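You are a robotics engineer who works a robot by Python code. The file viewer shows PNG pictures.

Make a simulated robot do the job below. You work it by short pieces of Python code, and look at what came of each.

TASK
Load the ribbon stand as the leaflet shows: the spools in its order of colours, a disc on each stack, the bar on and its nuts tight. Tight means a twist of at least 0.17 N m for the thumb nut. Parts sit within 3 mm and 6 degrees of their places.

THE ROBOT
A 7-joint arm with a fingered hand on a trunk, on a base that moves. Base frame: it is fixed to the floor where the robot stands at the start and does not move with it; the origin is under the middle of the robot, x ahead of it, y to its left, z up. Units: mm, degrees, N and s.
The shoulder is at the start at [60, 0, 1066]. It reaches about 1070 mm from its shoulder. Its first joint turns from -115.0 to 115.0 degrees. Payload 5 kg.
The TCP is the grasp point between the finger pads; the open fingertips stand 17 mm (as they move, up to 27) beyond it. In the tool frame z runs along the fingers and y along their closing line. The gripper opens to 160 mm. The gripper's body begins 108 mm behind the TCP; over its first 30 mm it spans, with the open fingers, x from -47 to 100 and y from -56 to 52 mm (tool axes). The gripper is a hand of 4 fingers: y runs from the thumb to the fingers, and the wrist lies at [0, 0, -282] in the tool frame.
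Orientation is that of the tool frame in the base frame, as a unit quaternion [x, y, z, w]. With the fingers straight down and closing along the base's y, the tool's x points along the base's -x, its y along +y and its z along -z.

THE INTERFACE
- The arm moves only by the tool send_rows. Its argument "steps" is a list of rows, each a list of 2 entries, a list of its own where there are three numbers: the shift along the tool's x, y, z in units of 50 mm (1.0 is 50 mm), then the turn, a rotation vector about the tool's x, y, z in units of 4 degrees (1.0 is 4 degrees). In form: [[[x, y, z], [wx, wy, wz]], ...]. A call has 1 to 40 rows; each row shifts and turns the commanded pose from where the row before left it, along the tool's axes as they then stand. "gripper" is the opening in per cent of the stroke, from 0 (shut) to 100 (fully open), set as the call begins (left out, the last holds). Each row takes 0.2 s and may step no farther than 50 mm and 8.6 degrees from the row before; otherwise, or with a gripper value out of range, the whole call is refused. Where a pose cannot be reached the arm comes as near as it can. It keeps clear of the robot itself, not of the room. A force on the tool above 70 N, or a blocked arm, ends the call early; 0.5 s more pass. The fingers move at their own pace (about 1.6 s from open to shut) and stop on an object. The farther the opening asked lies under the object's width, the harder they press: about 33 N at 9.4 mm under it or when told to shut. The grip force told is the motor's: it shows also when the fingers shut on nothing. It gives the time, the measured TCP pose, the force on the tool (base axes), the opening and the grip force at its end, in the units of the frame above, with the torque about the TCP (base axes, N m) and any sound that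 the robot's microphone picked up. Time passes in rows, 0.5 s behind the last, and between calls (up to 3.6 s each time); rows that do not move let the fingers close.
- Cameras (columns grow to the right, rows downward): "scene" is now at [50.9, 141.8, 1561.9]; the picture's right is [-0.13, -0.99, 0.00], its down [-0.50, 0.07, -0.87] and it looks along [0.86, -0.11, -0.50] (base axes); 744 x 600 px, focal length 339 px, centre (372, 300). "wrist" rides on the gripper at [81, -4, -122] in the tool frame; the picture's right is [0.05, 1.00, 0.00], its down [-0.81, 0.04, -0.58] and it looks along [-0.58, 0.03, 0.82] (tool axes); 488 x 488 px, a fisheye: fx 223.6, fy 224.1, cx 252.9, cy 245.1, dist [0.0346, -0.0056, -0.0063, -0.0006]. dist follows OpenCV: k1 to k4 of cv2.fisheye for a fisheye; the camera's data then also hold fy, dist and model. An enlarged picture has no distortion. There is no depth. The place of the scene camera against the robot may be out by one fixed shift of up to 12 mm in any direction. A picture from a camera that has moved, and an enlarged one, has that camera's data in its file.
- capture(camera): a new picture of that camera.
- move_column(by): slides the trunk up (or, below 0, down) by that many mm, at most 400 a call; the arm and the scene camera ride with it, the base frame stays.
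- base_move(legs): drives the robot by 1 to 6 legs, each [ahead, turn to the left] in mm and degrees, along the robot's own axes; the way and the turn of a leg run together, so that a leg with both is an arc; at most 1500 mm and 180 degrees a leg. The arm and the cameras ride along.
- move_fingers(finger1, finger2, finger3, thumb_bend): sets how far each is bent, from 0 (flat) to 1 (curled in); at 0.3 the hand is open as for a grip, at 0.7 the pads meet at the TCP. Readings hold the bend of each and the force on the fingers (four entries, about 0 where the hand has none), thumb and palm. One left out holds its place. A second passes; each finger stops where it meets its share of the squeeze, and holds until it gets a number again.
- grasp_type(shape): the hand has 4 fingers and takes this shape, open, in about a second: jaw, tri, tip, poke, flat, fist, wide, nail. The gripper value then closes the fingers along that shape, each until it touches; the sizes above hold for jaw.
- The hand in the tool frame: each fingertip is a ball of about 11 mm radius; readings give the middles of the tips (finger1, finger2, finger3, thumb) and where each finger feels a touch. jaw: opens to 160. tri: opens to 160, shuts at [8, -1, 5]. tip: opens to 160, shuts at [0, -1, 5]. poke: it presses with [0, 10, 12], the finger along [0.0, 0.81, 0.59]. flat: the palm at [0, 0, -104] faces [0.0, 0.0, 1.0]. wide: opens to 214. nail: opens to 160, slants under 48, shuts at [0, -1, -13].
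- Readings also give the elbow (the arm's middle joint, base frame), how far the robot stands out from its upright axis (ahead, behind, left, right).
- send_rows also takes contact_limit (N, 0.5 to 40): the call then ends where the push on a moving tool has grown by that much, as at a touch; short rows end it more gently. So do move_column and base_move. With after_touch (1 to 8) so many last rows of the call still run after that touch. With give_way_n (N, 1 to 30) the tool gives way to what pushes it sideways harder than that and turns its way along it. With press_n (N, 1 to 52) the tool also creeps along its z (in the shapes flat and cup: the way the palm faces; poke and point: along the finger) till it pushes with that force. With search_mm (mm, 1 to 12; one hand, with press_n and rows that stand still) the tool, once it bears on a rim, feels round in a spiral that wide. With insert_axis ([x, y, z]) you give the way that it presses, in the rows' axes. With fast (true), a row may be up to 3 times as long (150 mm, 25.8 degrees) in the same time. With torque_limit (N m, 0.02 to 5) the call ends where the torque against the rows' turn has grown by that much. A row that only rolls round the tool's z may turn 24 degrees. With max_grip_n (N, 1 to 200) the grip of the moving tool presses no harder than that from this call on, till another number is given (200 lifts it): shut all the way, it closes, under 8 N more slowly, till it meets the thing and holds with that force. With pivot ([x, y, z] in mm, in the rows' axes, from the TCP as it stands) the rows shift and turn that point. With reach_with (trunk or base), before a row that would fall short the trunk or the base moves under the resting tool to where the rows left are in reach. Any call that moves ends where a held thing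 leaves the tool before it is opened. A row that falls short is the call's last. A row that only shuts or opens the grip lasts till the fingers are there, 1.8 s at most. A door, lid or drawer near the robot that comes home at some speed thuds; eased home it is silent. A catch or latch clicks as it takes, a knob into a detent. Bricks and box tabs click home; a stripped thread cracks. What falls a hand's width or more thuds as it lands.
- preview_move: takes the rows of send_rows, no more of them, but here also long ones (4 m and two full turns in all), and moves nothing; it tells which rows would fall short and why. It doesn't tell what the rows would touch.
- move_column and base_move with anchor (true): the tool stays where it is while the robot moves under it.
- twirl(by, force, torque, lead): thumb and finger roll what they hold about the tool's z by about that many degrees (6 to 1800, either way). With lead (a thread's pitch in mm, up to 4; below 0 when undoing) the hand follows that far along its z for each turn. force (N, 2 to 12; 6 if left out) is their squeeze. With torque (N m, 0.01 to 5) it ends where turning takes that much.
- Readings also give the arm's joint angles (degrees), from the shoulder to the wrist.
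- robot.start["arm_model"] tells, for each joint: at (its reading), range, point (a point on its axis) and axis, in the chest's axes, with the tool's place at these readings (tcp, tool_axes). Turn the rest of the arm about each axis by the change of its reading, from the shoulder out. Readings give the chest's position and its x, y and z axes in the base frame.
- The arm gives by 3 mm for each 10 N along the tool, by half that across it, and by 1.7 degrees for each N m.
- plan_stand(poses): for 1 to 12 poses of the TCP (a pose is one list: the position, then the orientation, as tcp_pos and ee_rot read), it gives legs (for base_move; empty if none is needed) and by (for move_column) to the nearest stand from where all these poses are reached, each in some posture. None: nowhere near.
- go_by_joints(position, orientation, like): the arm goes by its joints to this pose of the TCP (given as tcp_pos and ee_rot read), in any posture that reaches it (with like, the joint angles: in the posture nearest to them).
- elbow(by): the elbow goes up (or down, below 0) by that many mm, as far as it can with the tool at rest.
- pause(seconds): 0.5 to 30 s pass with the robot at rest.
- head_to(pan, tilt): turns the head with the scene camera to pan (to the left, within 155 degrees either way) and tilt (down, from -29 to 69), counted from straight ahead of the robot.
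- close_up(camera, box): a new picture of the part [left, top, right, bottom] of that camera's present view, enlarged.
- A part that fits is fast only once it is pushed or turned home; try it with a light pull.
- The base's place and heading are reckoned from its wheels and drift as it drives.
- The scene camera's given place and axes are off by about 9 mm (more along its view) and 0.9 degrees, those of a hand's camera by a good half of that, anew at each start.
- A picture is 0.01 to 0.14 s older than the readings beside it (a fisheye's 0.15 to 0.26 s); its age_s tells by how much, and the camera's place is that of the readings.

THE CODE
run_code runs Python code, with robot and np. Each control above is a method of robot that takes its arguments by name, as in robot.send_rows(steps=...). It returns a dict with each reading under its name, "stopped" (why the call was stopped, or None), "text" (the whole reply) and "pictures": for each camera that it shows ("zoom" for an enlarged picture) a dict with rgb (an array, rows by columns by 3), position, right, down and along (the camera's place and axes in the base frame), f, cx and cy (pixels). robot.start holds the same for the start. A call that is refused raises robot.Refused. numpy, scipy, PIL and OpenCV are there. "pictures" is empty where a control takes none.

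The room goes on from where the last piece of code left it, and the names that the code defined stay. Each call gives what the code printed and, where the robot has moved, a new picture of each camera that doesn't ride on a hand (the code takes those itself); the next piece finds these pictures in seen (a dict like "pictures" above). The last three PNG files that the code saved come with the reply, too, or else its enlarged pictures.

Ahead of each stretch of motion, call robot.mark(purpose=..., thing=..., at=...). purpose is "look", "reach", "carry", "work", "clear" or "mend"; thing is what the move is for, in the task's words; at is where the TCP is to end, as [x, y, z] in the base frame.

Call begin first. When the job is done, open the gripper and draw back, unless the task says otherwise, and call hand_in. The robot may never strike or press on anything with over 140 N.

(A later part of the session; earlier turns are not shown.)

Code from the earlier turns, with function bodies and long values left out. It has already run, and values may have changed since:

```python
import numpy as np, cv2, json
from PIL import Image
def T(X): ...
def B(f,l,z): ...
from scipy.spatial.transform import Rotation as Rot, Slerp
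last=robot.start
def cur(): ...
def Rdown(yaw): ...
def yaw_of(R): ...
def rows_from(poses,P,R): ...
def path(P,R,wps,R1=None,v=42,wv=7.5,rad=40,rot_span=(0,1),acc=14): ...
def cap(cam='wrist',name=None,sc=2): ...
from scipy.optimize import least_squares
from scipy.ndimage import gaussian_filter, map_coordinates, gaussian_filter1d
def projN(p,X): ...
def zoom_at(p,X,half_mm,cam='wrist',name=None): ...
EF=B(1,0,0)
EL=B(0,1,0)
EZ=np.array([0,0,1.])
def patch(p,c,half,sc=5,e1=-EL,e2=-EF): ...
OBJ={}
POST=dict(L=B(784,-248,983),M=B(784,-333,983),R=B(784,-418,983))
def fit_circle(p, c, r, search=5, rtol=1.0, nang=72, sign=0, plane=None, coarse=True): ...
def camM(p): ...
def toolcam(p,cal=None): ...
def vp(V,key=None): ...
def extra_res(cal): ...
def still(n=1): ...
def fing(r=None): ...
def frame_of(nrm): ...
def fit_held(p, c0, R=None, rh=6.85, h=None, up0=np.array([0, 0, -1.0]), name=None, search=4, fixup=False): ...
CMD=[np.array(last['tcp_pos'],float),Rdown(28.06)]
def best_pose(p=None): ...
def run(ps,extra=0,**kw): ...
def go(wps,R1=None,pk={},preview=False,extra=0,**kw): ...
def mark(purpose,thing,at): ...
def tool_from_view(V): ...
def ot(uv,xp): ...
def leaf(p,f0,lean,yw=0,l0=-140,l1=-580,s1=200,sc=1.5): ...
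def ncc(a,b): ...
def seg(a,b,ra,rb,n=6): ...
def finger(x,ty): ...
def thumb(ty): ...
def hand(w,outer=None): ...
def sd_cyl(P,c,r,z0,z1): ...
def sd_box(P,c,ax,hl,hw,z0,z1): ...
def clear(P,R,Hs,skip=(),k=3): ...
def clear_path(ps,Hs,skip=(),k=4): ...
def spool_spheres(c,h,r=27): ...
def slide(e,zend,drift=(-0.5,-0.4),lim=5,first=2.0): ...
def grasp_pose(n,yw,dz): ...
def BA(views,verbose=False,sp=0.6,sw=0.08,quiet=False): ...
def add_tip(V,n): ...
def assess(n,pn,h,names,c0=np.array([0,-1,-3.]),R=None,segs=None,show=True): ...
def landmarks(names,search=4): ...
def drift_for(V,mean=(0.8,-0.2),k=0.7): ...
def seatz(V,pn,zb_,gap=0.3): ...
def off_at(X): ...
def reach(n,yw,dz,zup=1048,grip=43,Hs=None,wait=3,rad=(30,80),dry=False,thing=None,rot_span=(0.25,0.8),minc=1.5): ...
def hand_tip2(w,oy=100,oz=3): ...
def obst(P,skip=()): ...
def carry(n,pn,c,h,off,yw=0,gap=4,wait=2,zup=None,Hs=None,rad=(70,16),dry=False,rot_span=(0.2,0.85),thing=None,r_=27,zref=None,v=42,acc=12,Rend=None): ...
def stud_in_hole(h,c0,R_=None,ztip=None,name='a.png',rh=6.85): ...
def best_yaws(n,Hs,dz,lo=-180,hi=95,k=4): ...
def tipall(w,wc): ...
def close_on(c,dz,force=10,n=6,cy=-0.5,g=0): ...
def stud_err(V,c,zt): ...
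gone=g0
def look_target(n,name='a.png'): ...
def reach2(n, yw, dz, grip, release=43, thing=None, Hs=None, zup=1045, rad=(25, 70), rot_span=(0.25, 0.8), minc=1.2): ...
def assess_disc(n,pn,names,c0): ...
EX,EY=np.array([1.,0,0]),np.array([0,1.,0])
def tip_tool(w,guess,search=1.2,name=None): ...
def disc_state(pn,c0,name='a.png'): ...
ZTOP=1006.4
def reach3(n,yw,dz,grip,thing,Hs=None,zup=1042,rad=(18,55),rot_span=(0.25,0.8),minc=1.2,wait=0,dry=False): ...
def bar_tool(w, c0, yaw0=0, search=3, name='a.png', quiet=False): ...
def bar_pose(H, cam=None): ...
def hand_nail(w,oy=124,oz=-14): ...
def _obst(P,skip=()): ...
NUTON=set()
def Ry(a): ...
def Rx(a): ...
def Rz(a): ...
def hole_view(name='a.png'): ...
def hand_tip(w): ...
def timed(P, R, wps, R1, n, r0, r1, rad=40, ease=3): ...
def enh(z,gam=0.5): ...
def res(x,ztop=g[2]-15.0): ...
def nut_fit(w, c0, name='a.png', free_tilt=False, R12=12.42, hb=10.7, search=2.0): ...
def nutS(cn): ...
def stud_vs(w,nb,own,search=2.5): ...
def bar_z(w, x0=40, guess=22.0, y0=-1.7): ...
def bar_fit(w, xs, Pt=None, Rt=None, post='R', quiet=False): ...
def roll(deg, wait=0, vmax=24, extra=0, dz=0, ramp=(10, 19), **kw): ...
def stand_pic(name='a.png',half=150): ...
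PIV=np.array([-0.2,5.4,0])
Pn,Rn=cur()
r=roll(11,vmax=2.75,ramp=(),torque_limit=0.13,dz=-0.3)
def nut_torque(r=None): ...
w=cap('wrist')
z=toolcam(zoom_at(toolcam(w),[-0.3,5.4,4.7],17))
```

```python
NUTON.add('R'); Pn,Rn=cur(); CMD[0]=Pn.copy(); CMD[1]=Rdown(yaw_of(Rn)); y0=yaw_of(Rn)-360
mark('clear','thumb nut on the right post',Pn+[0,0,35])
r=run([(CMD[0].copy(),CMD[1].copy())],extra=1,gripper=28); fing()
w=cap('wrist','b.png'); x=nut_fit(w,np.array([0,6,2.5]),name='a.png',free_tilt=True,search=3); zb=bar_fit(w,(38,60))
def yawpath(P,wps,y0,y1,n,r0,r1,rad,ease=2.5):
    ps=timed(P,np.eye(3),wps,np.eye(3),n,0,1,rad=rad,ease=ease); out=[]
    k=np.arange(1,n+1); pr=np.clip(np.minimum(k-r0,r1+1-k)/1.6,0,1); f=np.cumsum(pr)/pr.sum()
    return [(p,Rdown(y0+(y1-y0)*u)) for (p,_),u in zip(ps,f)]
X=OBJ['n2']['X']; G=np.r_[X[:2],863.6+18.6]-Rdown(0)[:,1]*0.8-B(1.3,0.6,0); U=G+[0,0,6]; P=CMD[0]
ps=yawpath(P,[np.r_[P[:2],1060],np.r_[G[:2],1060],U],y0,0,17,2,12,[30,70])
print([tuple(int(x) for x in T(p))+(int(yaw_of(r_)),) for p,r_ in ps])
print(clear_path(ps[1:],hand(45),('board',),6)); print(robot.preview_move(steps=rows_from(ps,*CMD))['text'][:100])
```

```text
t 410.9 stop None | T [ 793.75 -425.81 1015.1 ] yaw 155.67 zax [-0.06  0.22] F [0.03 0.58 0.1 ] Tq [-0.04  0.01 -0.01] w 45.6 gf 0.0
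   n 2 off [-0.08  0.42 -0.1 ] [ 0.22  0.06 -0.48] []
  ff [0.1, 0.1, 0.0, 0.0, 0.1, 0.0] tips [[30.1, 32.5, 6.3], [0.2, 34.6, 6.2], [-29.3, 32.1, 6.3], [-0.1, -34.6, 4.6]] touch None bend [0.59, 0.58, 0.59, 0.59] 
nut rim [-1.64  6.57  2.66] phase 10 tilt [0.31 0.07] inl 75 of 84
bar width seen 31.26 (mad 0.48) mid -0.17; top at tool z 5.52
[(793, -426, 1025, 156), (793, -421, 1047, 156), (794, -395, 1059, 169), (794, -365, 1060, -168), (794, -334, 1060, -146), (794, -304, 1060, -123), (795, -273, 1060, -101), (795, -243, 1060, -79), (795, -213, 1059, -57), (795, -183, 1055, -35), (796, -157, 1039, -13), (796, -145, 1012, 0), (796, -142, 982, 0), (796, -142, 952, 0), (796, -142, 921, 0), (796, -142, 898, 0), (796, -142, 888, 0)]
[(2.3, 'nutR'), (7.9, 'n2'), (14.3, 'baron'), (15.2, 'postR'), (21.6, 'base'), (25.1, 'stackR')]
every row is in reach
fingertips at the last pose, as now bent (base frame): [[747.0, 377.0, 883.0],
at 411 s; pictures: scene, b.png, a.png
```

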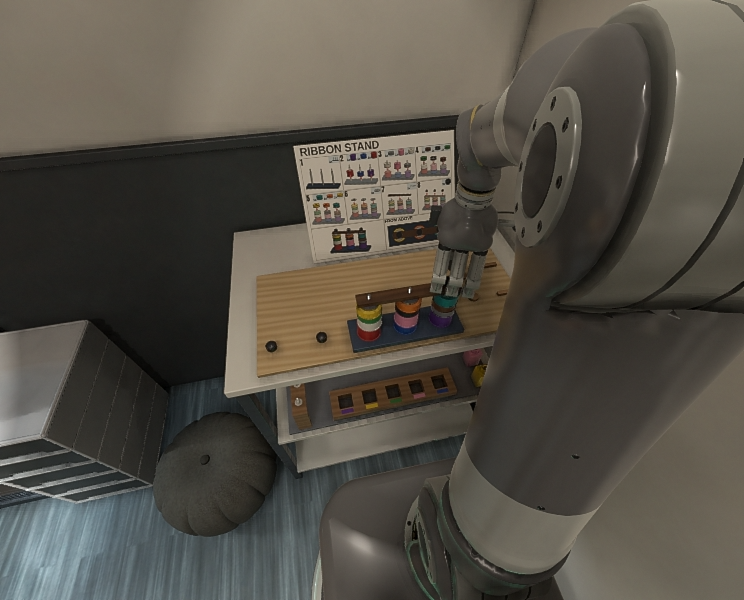

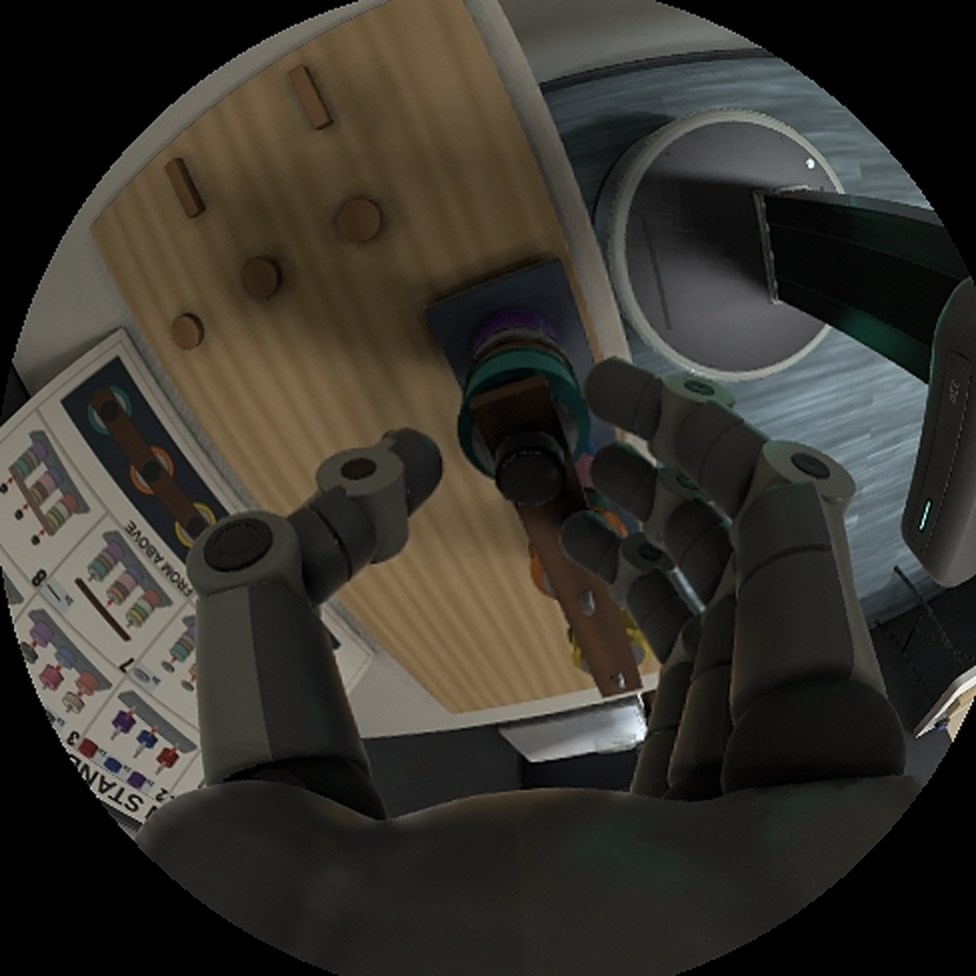

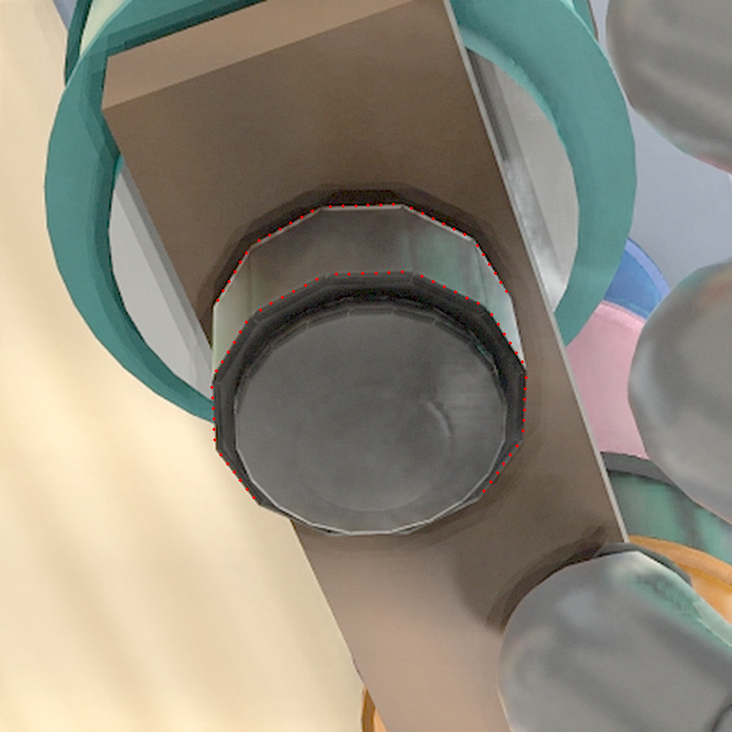

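```python
mark('reach','second thumb nut',G)
r=run(ps,extra=2,fast=True,gripper=27); fing()
w=cap('wrist','b.png'); x=nut_fit(w,np.array([0,0.8,9.0]),name='a.png',search=3.5)
```

```text
t 414.8 stop None | T [ 797.8  -141.47  889.4 ] yaw -0.61 zax [-0.36  0.2 ] F [ 0.64  0.41 -0.1 ] Tq [0.   0.   0.05] w 43.6 gf 0.0
   n 19 off [1.56 1.12 1.2 ] [ 0.2   0.36 -0.61] []
  ff [0.0, 0.1, 0.1, 0.0, 0.0, 0.0] tips [[30.1, 32.5, 6.3], [-0.1, 31.8, 5.8], [-29.3, 32.1, 6.3], [-0.1, -34.6, 4.6]] touch None bend [0.59, 0.59, 0.59, 0.59] 
nut rim [-0.07  0.42  9.51] phase 30 tilt [ 0. -0.] inl 76 of 96
at 415 s; pictures: scene, b.png, a.png
```

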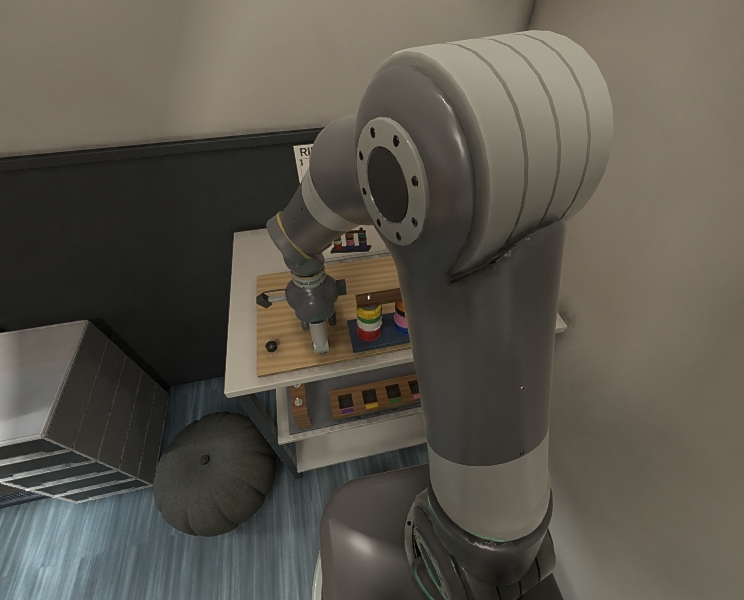

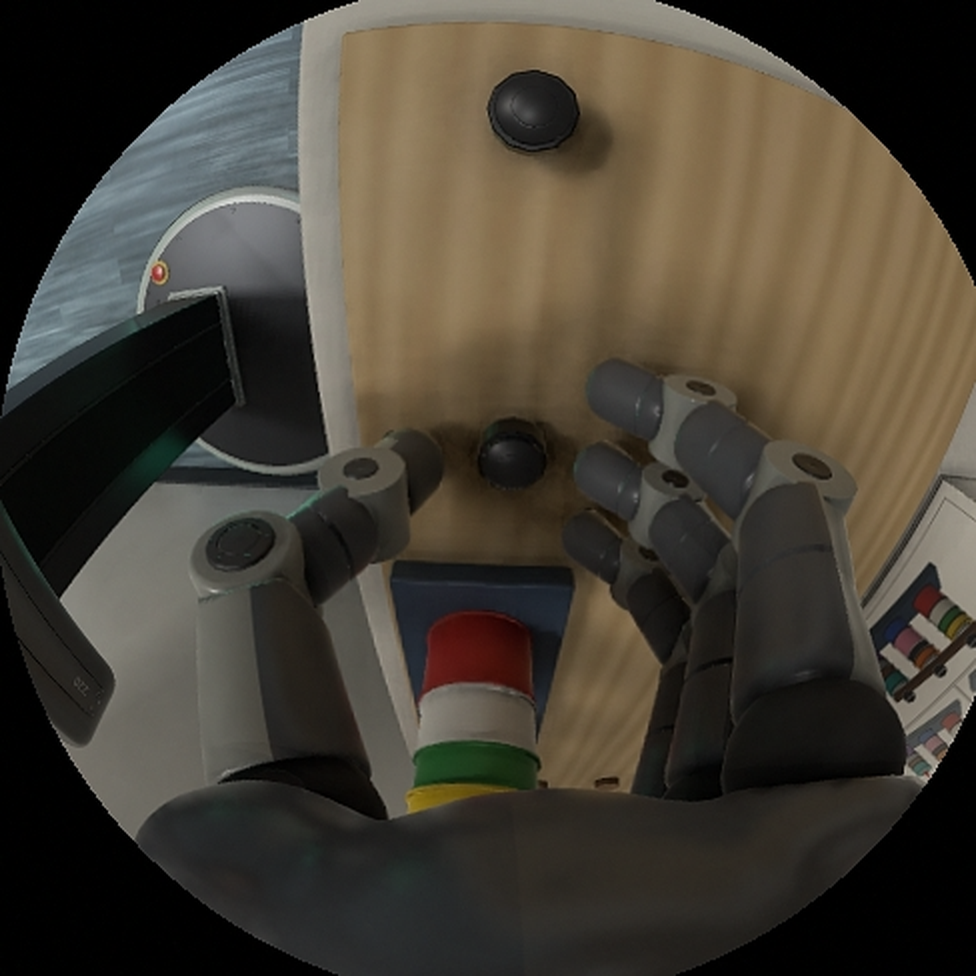

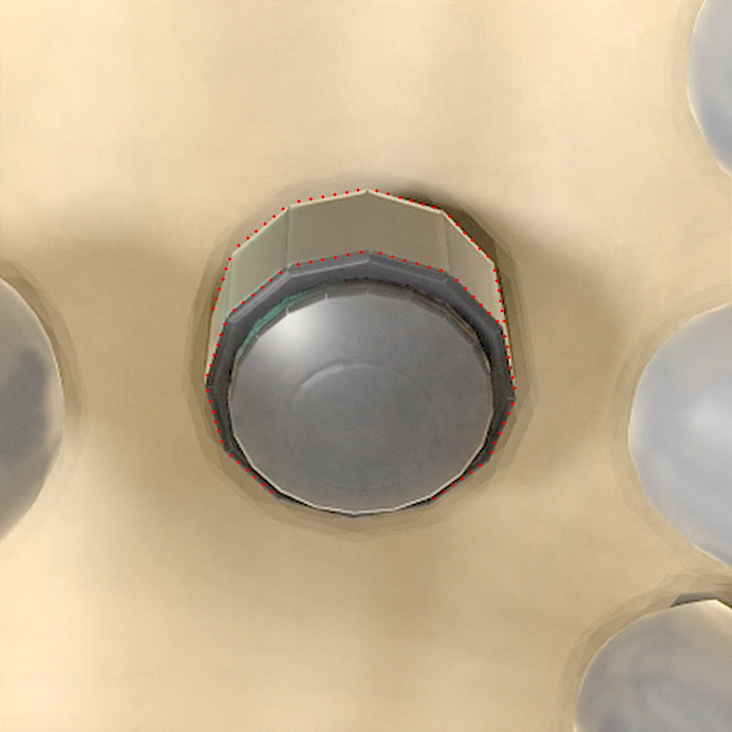

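```python
P0=CMD[0].copy(); R0=CMD[1].copy(); d=R0@np.array([0.1,0.2,0])
r=run([(P0+d-[0,0,4.2],R0@Rz(-7.5)),(P0+d-[0,0,7.1],R0@Rz(-14.5))]); fing()
r=run([(CMD[0].copy(),CMD[1].copy())],extra=2,gripper=10,max_grip_n=16); fing()
w=cap('wrist','b.png'); x=nut_fit(w,np.array([0,1.0,2.5]),name='a.png',search=2.5)
```

```text
t 415.6 stop None | T [ 797.81 -140.39  880.9 ] yaw 14.02 zax [-0.16  0.03] F [-0.86  0.34  0.  ] Tq [-0.02  0.03  0.  ] w 43.6 gf 0.0
   n 2 off [ 1.38  2.1  -0.2 ] [ 0.03  0.16 -0.48] []
  ff [0.0, 0.0, 0.1, 0.0, 0.0, 0.0] tips [[30.1, 32.5, 6.3], [-0.1, 31.8, 5.8], [-29.3, 32.1, 6.3], [-0.1, -34.6, 4.6]] touch None bend [0.59, 0.59, 0.59, 0.59] 
t 417.3 stop None | T [ 797.79 -140.25  881.  ] yaw 13.87 zax [-0.16  0.03] F [-0.06 -0.08  0.7 ] Tq [-0.02 -0.02  0.  ] w 18.4 gf 11.2
   n 3 off [ 1.35  2.24 -0.1 ] [ 0.03  0.16 -0.63] []
  ff [0.0, 8.0, 0.0, 0.1, 7.7, 0.1] tips [[29.9, 13.4, 3.7], [0.4, 24.7, 7.5], [-30.2, 13.0, 4.4], [0.0, -18.4, 3.5]] touch [None, [-0.7, 16.3, 6.2], None, [-1.2, -8.0, 3.9]] bend [0.69, 0.63, 0.7, 0.66] 
nut rim [-1.75  3.2   2.3 ] phase 12 tilt [-0. -0.] inl 30 of 84
at 417 s; pictures: scene, b.png, a.png
```

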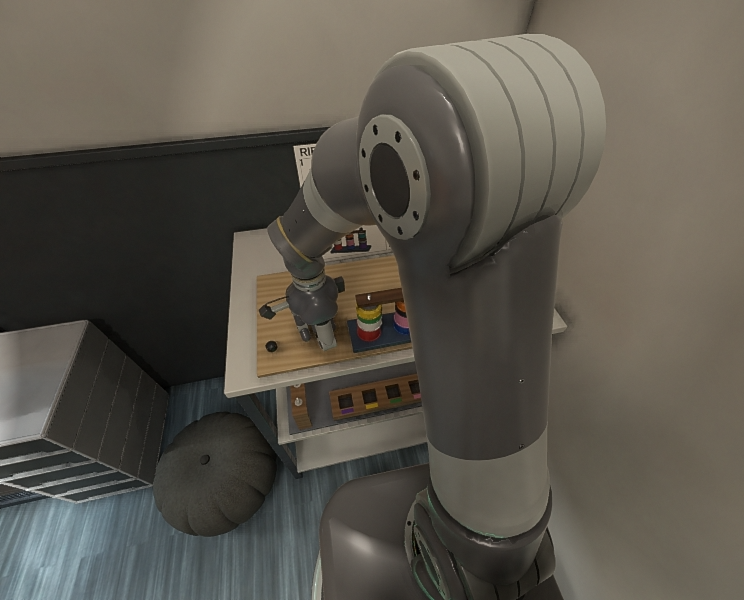

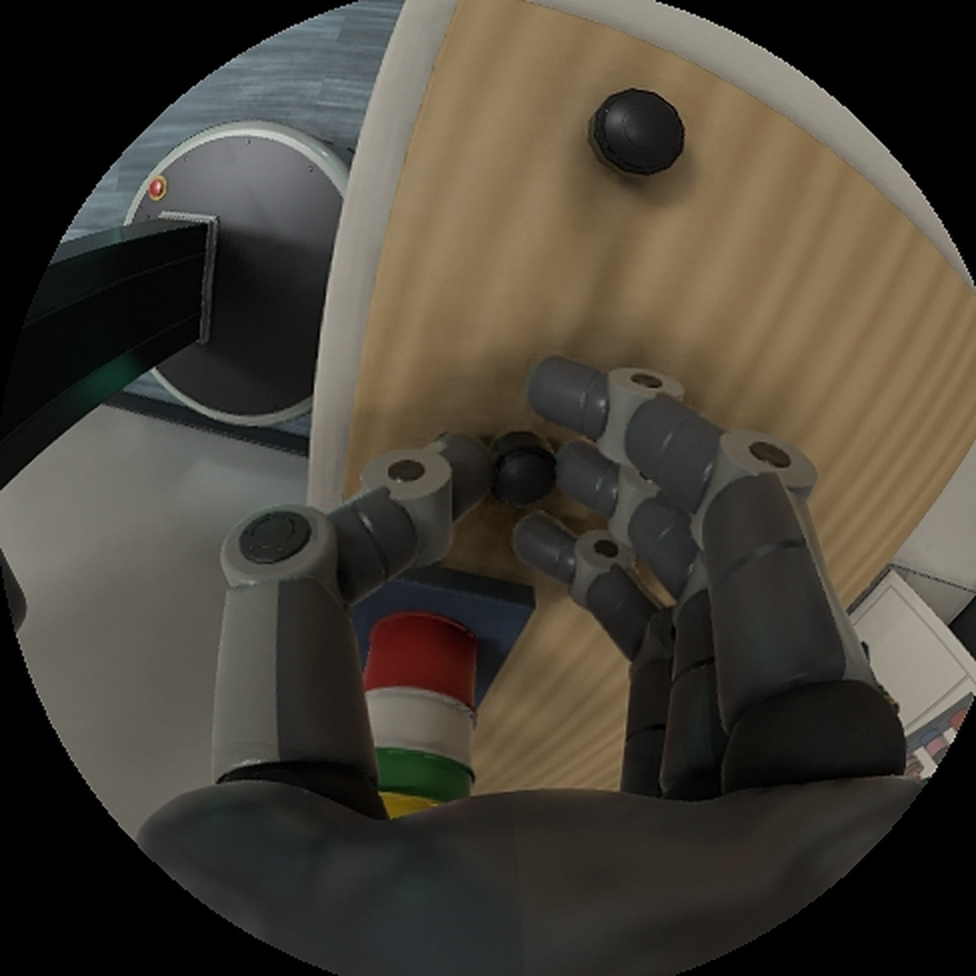

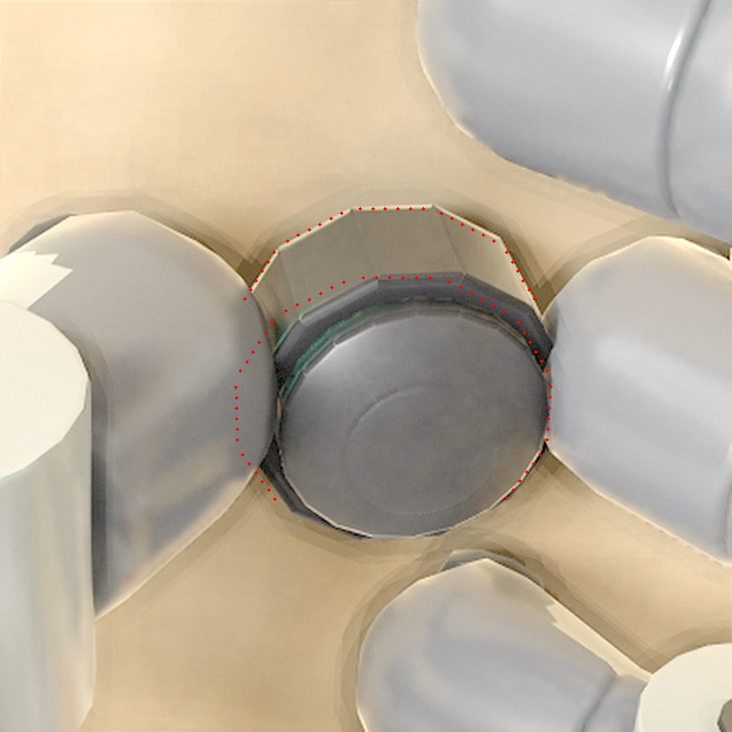

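```python
def nut_fit2(w,c0,name='a.png',tys=(-10,-7.5,-5,-2.5,0,2.5,5,7.5,10),R12=12.42,hb=10.7,search=2.0,side=0.9):
    tw=toolcam(w); z=toolcam(zoom_at(tw,np.array(c0)+[0,0,3],17))
    img=gaussian_filter(np.log(z['rgb'].astype('f4')+6),(0.9,0.9,0))
    def model(x):
        nn=np.array([x[4],x[5],-1.]); nn/=np.linalg.norm(nn); e1=EX-nn*nn[0]; e1/=np.linalg.norm(e1); e2=np.cross(e1,nn)
        t=x[3]+np.radians(30)*np.arange(13); V_=R12*(np.cos(t)[:,None]*e1+np.sin(t)[:,None]*e2)
        f=np.linspace(0.12,0.88,6)[None,:,None]; Q=(V_[:-1,None]*(1-f)+V_[1:,None]*f).reshape(-1,3)
        tm=t[:-1]+np.radians(15); N=np.repeat(np.cos(tm)[:,None]*e1+np.sin(tm)[:,None]*e2,6,0)
        return np.r_[x[:3]+Q,x[:3]+Q-nn*hb],np.r_[N,N]
    def grad(P,N):
        a=np.array(projN(z,P+0.12*N)); b=np.array(projN(z,P-0.12*N))
        return np.linalg.norm(np.stack([map_coordinates(img[...,k],a[::-1],order=1,mode='nearest')-map_coordinates(img[...,k],b[::-1],order=1,mode='nearest') for k in range(3)],-1),axis=-1)
    def vis(N): return np.r_[(np.abs(N[:72,1])<side)&(N[:72,0]>-0.9),N[72:,0]>0.35]
    best=(-1,None); o=np.arange(-search,search+.01,0.25); D=np.array([[a,b,0] for a in o for b in o])
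    for ty in tys:
      for ph in np.radians(np.arange(0,30,3.)):
        x0=np.r_[c0,ph,0,np.radians(ty)]; P,N=model(x0); k=vis(N); P,N=P[k],N[k]
        s=np.sqrt(grad((P[None]+D[:,None]).reshape(-1,3),np.tile(N,(len(D),1)))).reshape(len(D),-1).mean(1)
        if s.max()>best[0]: best=(s.max(),x0+np.r_[D[s.argmax()],0,0,0])
    x=best[1]
    for wd in (0.6,0.4,0.3):
        P,N=model(x); k=vis(N); dr=np.arange(-wd,wd+.001,0.03)
        G_=np.array([grad(P+d_*N,N) for d_ in dr]); j=G_.argmax(0); mx=G_.max(0); ok=k&(j>0)&(j<len(dr)-1)&(mx>0.3*np.median(mx[k]))
        uv=np.array(projN(z,P+dr[j][:,None]*N)).T
        tg=np.array(projN(z,P+np.cross(N,EZ))).T-np.array(projN(z,P)).T; n2=np.c_[-tg[:,1],tg[:,0]]; n2/=np.linalg.norm(n2,axis=1)[:,None]
        def res(y): return np.r_[((np.array(projN(z,model(y)[0])).T-uv)*n2).sum(1)[ok],y[4]*8,(y[2]-c0[2])*1.0]
        so=least_squares(res,x,loss='cauchy',f_scale=0.6); x=so.x
    im=np.ascontiguousarray(cv2.resize(enh(z),(976,976),interpolation=cv2.INTER_LANCZOS4)); P,N=model(x); u,v=projN(z,P[vis(N)])
    for a,b in zip(u,v): cv2.circle(im,(int(a*2+1),int(b*2+1)),2,(255,0,0),-1)
    Image.fromarray(im).resize((732,732),Image.LANCZOS).save(name)
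    print('nut rim',x[:3],'phase %.0f'%(np.degrees(x[3])%30),'tilt',np.degrees(x[4:]),'inl',(np.abs(so.fun)<1).sum(),'of',k.sum()); return x
x=nut_fit2(w,np.array([-1.2,4.3,1.3]))
```

```text
nut rim [-0.88  4.34  1.43] phase 14 tilt [0.15 8.83] inl 51 of 84
at 417 s; pictures: a.png
```

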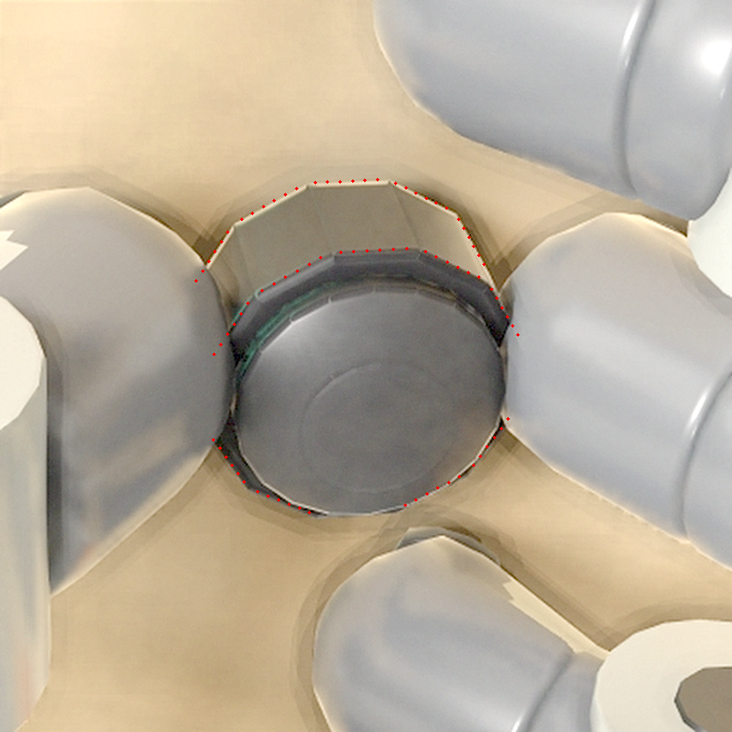

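```python
gone.add('n2'); ZN=16.0
def nut_bottom(x):
    nn=np.array([x[4],x[5],-1.]); nn/=np.linalg.norm(nn); return x[:3]-ZN*nn,nn
def carry_nut(x,post,thing,gap=3.5,off=(1.3,0.2,0.6),n=13):
    nb,nn=nut_bottom(x); R1=Rdown(0)@Rx(-np.degrees(np.arctan(x[5])))
    E=np.r_[POST[post][:2],ZTOP+gap]-R1@nb-B(*off); P=CMD[0].copy()
    ps=path(P,CMD[1],[np.r_[P[:2],1054],np.r_[E[:2],1054],E+[0,0,2]],R1,rad=[45,20],rot_span=(0.15,0.85),acc=9,v=34)+[(E,R1)]
    cl=clear_path(ps[:-2],np.r_[hand(22,13),[[x[0],x[1],x[2]+4,12.5]]],('board',),5); print(cl,len(ps),T(E)); assert cl[0][0]>6
    mark('carry',thing,E-[0,0,11]); r=run(ps,extra=2); fing()
carry_nut(x,'M','thumb nut onto the middle post')
w=cap('wrist','b.png'); x=nut_fit2(w,x[:3],tys=(4,6,8,10,12),search=1.5)
def nut_err(w,x,nb_,own):
    Pt,Rt=best_pose(w); Rt=CMD[1]@Rot.from_rotvec(0.5*Rot.from_matrix(CMD[1].T@Rt).as_rotvec()).as_matrix()
    g=Rt.T@(np.r_[POST[nb_][:2],ZTOP]-Pt); tw=toolcam(w); zz_=toolcam(zoom_at(tw,g,10))
    c,rr,q,e=fit_circle(zz_,g,1.97,3.0,0.06,plane=(Rt.T@EF,Rt.T@EL))
    nb,nn=nut_bottom(x); d=Rt@(c-nb)+np.r_[(POST[own]-POST[nb_])[:2],0]; d2=np.r_[POST[own][:2],ZTOP]-(Pt+Rt@nb)
    print('move needed f,l,z',T(d),q,'by reading',T(d2),'nut lean',np.degrees(T(Rt@nn)[:2])); return d,Rt@nn
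d,upv=nut_err(w,x,'L','M')
```

```text
[(13.1, 'postM'), (24.9, 'baron'), (25.8, 'base'), (30.4, 'postL'), (33.2, 'stackM')] 15 [ 781.87 -334.36 1026.06]
t 420.9 stop None | T [ 781.68 -334.04 1027.1 ] yaw -0.27 zax [8.53 0.22] F [ 0.47 -0.2   0.2 ] Tq [ 0.02 -0.02  0.02] w 17.0 gf 3.9
   n 17 off [-0.19  0.31  1.04] [ 0.25  0.2  -0.23] []
  ff [0.0, 3.8, 0.0, 0.1, 3.6, 0.1] tips [[29.9, 18.3, 5.3], [0.2, 23.1, 7.2], [-30.0, 16.4, 5.9], [0.1, -20.1, 4.3]] touch [None, [-1.0, 12.8, 7.9], None, [-1.1, -11.2, 5.1]] bend [0.67, 0.64, 0.67, 0.66] 
nut rim [-2.59  2.47  4.66] phase 17 tilt [-3.71  8.98] inl 44 of 84
move needed f,l,z [ 1.89 -0.24 -0.42] 0.6527777777777778 by reading [ 3.84  0.6  -0.42] nut lean [ 0.23 -3.78]
at 421 s; pictures: scene, b.png, a.png
```

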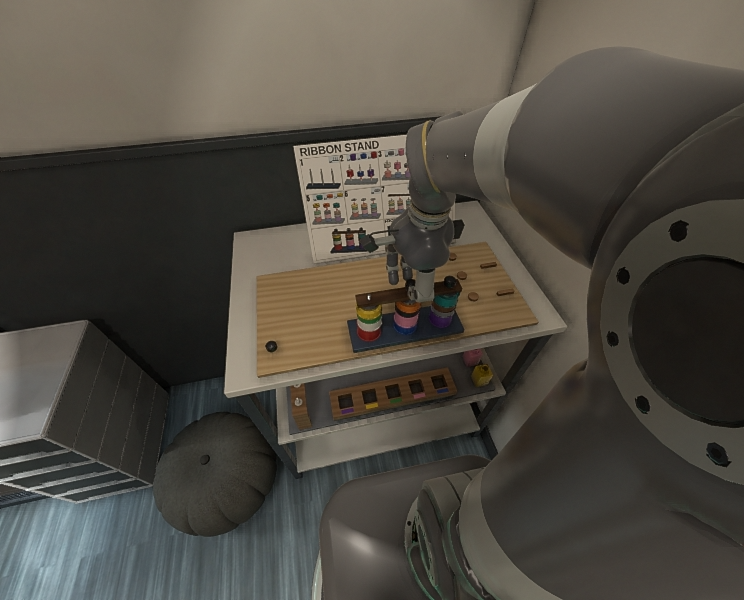

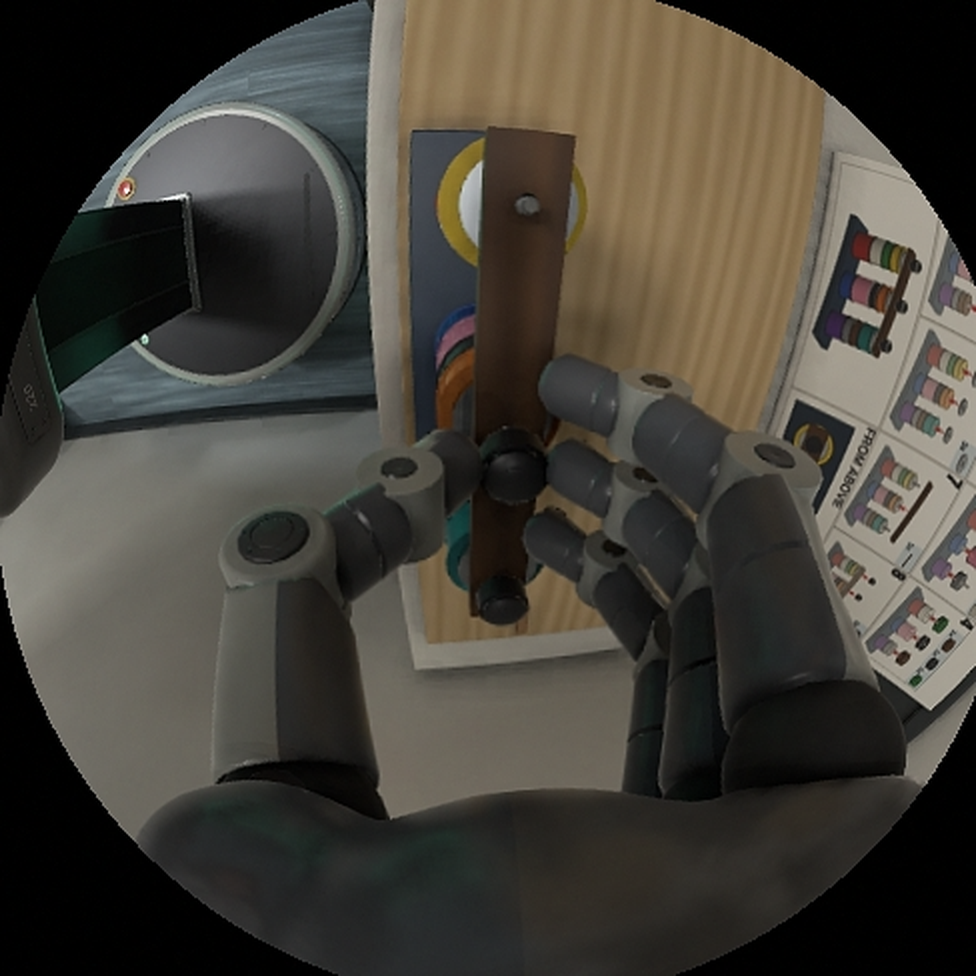

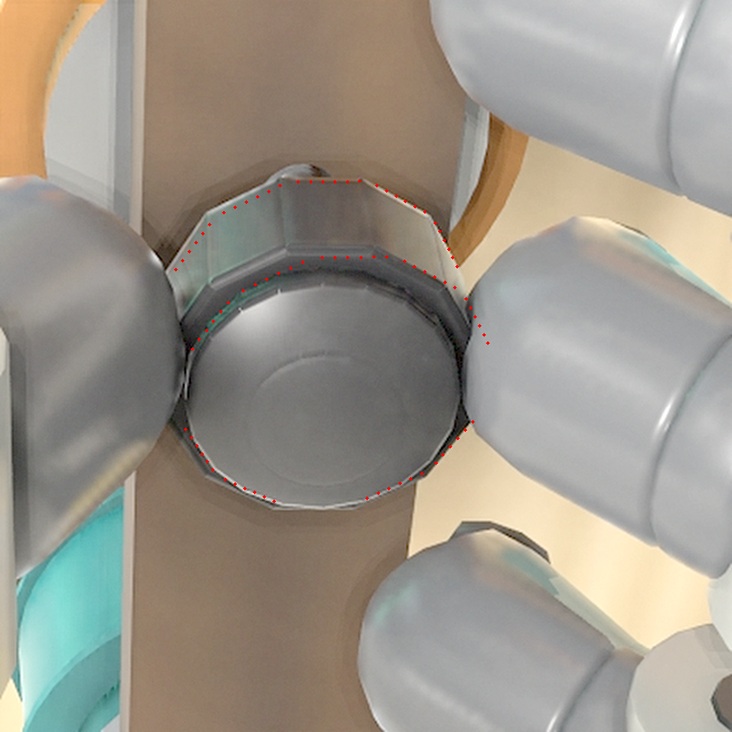

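```python
x=nut_fit2(w,np.array([-0.8,1.3,1.8]),tys=(0,2,4,6,8,10),search=1.5)
d,upv=nut_err(w,x,'L','M')
Pt,Rt=best_pose(w); g=Rt.T@(np.r_[POST['L'][:2],ZTOP]-Pt); zz_=toolcam(zoom_at(toolcam(w),g,10)); im=patch(zz_,g,8,40,Rt.T@EF,-Rt.T@EL); im=(255*(im/255.)**0.6).astype('u1').copy(); cv2.drawMarker(im,(320,320),(255,0,0),0,20,1); Image.fromarray(im).save('c.png')
```

```text
nut rim [-0.81  1.28  2.38] phase 15 tilt [-0.54  3.74] inl 58 of 84
move needed f,l,z [ 1.97 -1.15 -2.53] 0.6527777777777778 by reading [ 3.92 -0.31 -2.53] nut lean [-4.93 -0.65]
at 421 s; pictures: a.png, c.png
```

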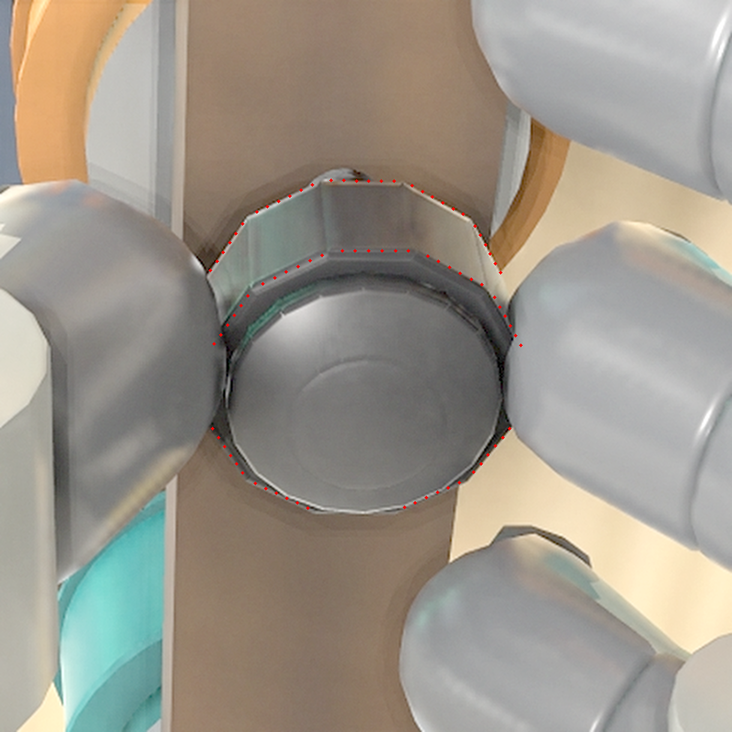

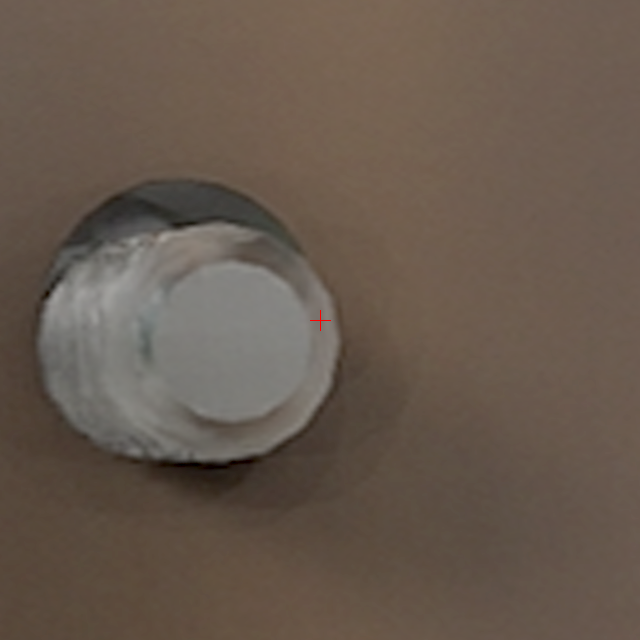

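```python
nb,nn=nut_bottom(x); R1=Rdown(0)@Rx(-np.degrees(np.arctan(x[5])))
E=CMD[0]+CMD[1]@nb+B(1.3,-0.85,0)-R1@nb
r=run([(E,R1)],extra=1); fing()
w=cap('wrist','b.png'); x=nut_fit2(w,x[:3],tys=(2,4,6),search=1.2); d,upv=nut_err(w,x,'L','M')
def tip_pic(w,n):
    Pt,Rt=best_pose(w); g=Rt.T@(np.r_[POST[n][:2],ZTOP]-Pt); zz_=toolcam(zoom_at(toolcam(w),g,10)); im=patch(zz_,g,8,40,Rt.T@EF,-Rt.T@EL); im=(255*(im/255.)**0.6).astype('u1').copy(); cv2.drawMarker(im,(320,320),(255,0,0),0,20,1); Image.fromarray(im).save('c.png')
tip_pic(w,'L')
```

```text
t 421.8 stop None | T [ 785.36 -334.87 1027.6 ] yaw -0.51 zax [3.74 0.27] F [ 0.38 -0.5   0.1 ] Tq [ 0.    0.04 -0.02] w 17.1 gf 4.0
   n 2 off [0.59 0.34 1.35] [ 0.3  -0.   -0.49] []
  ff [0.1, 3.6, 0.1, 0.1, 3.7, 0.0] tips [[29.9, 18.3, 5.3], [0.2, 23.1, 7.2], [-30.0, 16.4, 5.9], [0.1, -20.1, 4.3]] touch [None, [-1.0, 14.1, 6.7], None, [-1.3, -10.4, 5.4]] bend [0.67, 0.64, 0.67, 0.66] 
nut rim [-0.95  1.06  2.86] phase 14 tilt [0.48 2.18] inl 61 of 84
move needed f,l,z [ 1.57 -0.33 -2.27] 0.9583333333333334 by reading [ 1.15  1.03 -2.27] nut lean [-1.53  0.37]
at 422 s; pictures: scene, b.png, a.png, c.png
```

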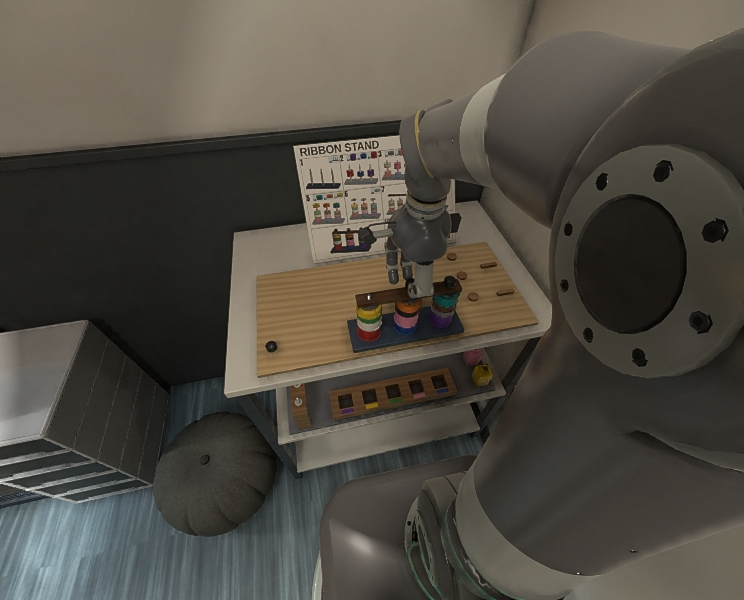

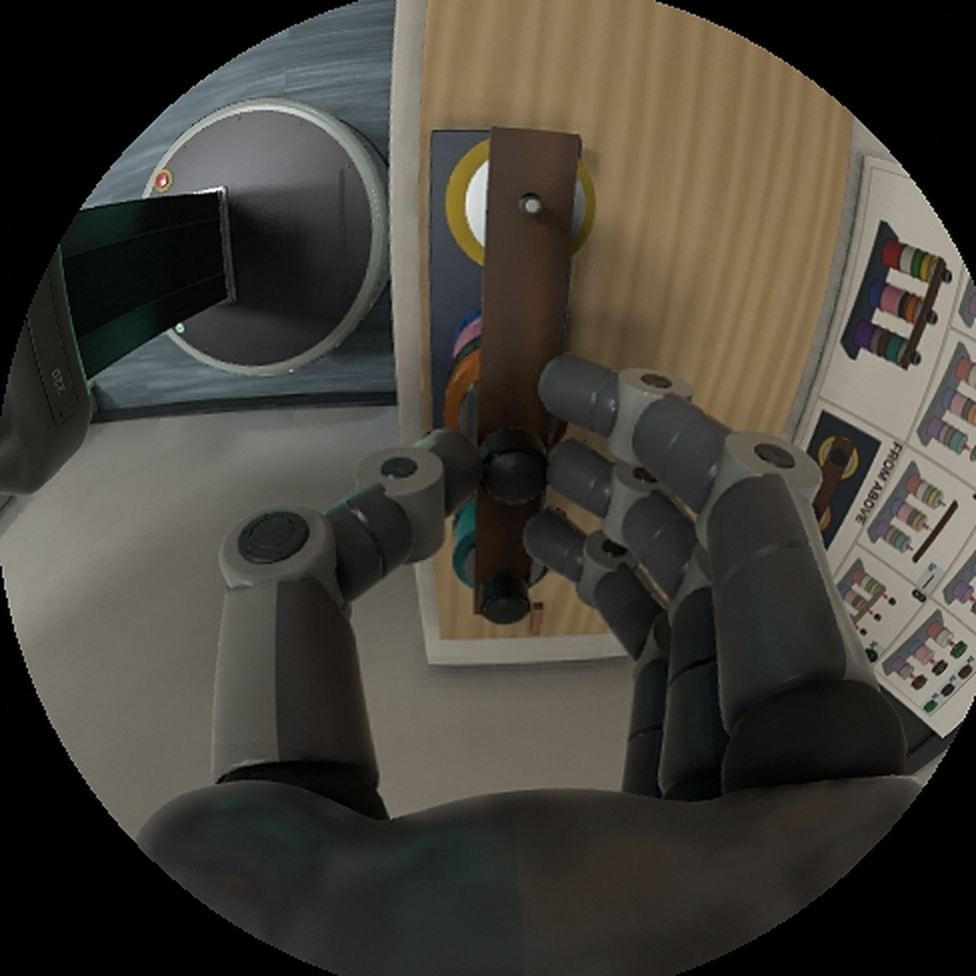

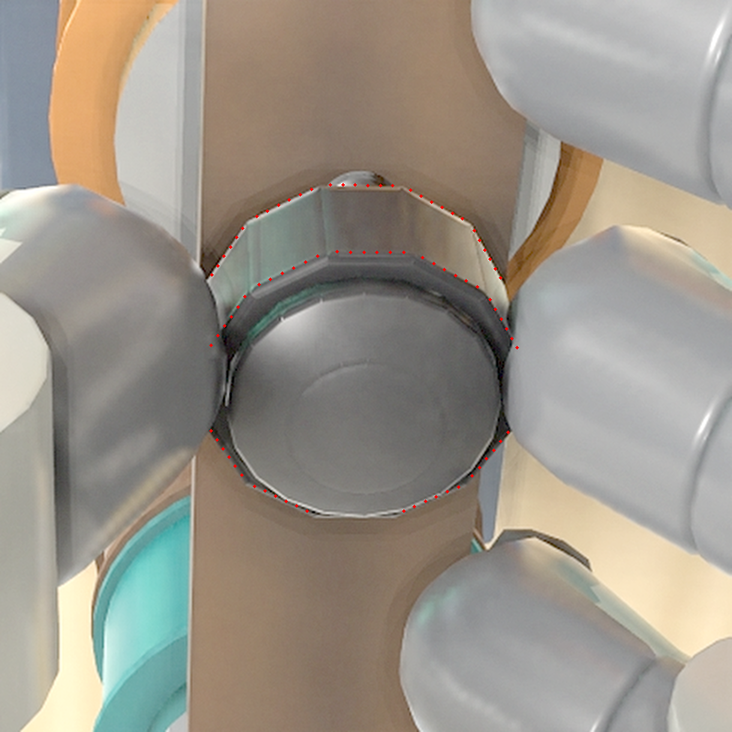

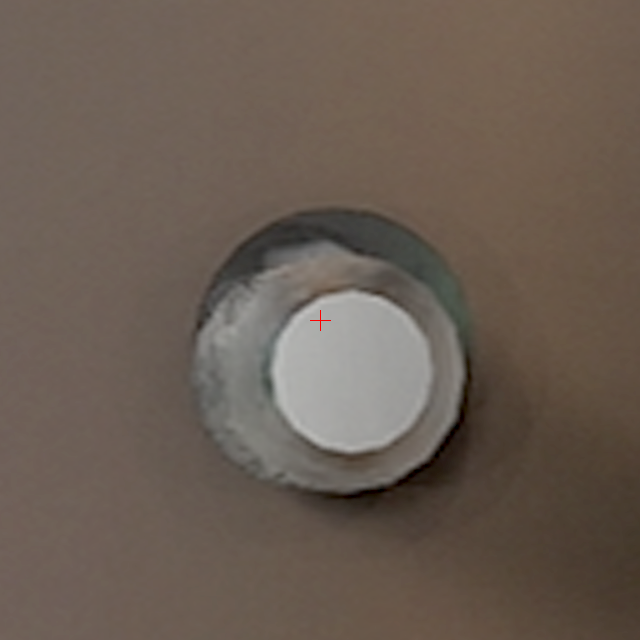

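```python
nb,nn=nut_bottom(x); R1=Rdown(0)@Rx(-2.7)
E=CMD[0]+CMD[1]@nb+B(1.2,-0.3,-0.6)-R1@nb
r=run([(E,R1)],extra=1); fing()
w=cap('wrist'); x=nut_fit2(w,x[:3],tys=(1,2.5,4),search=1.0); d,upv=nut_err(w,x,'L','M')
```

```text
t 422.2 stop None | T [ 787.32 -335.36 1026.1 ] yaw -0.77 zax [2.76 0.4 ] F [ 0.3  -0.09 -0.7 ] Tq [-0.01  0.02  0.01] w 17.1 gf 4.0
   n 2 off [1.01 0.14 0.42] [ 0.44 -0.06 -0.75] []
  ff [0.0, 3.6, 0.1, 0.0, 3.7, 0.0] tips [[29.9, 18.3, 5.3], [0.2, 23.1, 7.2], [-30.0, 16.4, 5.9], [0.1, -20.1, 4.3]] touch [None, [-1.8, 13.7, 7.0], None, [-1.1, -10.7, 5.0]] bend [0.67, 0.64, 0.67, 0.66] 
nut rim [-0.86  1.06  2.65] phase 14 tilt [0.54 2.13] inl 59 of 84
move needed f,l,z [ 0.05  0.64 -0.76] 1.0 by reading [ 0.47  1.43 -0.76] nut lean [-0.59  0.32]
at 422 s; pictures: scene, a.png
```

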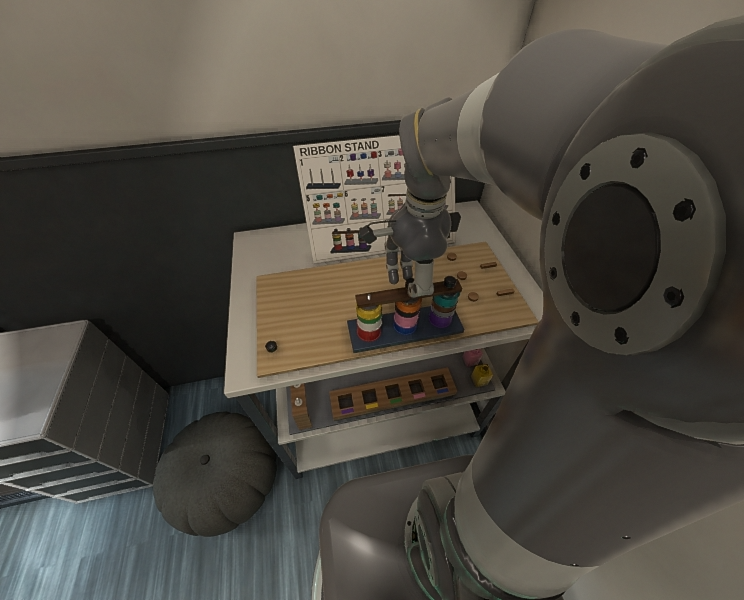

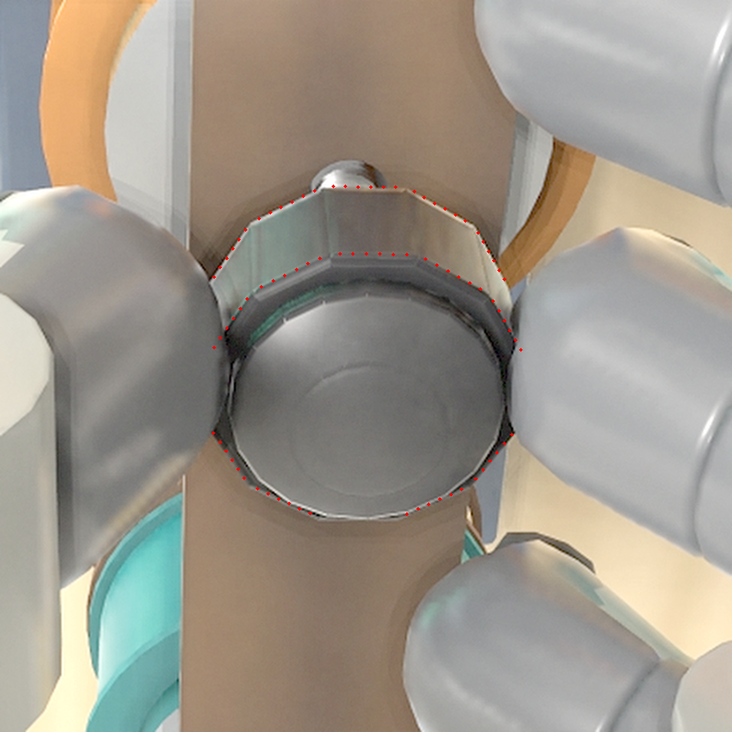

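```python
P=CMD[0]+B(0,0.25,0); R=CMD[1].copy(); z0=P[2]; zr0=cur()[0][2]
r=run([(P-[0,0,z],R) for z in (0.8,2.2,4,6,7.6,8.6,9.4)],contact_limit=2.5); fing()
if r['stopped']: CMD[0]=np.r_[P[:2],cur()[0][2]-0.7]; CMD[1]=R
w=cap('wrist','b.png'); x=nut_fit2(w,x[:3],tys=(1,2.5,4),search=1.2); d,upv=nut_err(w,x,'L','M'); zb=bar_fit(w,(52,76),post='M')
```

```text
t 424.0 stop stopped in row 6: the force on the tool changed by as much as was asked; the commanded pose now lies on the row's line, as far along as the tool got | T [ 785.63 -333.23 1019.4 ] yaw -0.62 zax [2.76 0.4 ] F [-0.33  2.17  0.  ] Tq [-0.02  0.    0.  ] w 17.2 gf 4.2
   vs aim [-0.68  2.02  3.12]
   n 7 off [0. 0. 0.] [0. 0. 0.] []
  ff [0.0, 3.9, 0.0, 0.0, 4.3, 0.1] tips [[29.9, 18.3, 5.3], [0.2, 23.1, 7.2], [-30.0, 16.4, 5.9], [-0.1, -21.4, 4.2]] touch [None, [-1.0, 13.7, 7.7], None, [-1.8, -11.2, 5.1]] bend [0.67, 0.64, 0.67, 0.66] 
nut rim [-0.58  0.83  2.95] phase 14 tilt [0.91 2.33] inl 55 of 84
move needed f,l,z [-0.31 -0.22  6.35] 1.0 by reading [ 0.58 -0.75  6.35] nut lean [-0.4   0.68]
bar width seen 30.66 (mad 0.08) mid 1.62; top at tool z 11.63
at 424 s; pictures: scene, b.png, a.png
```

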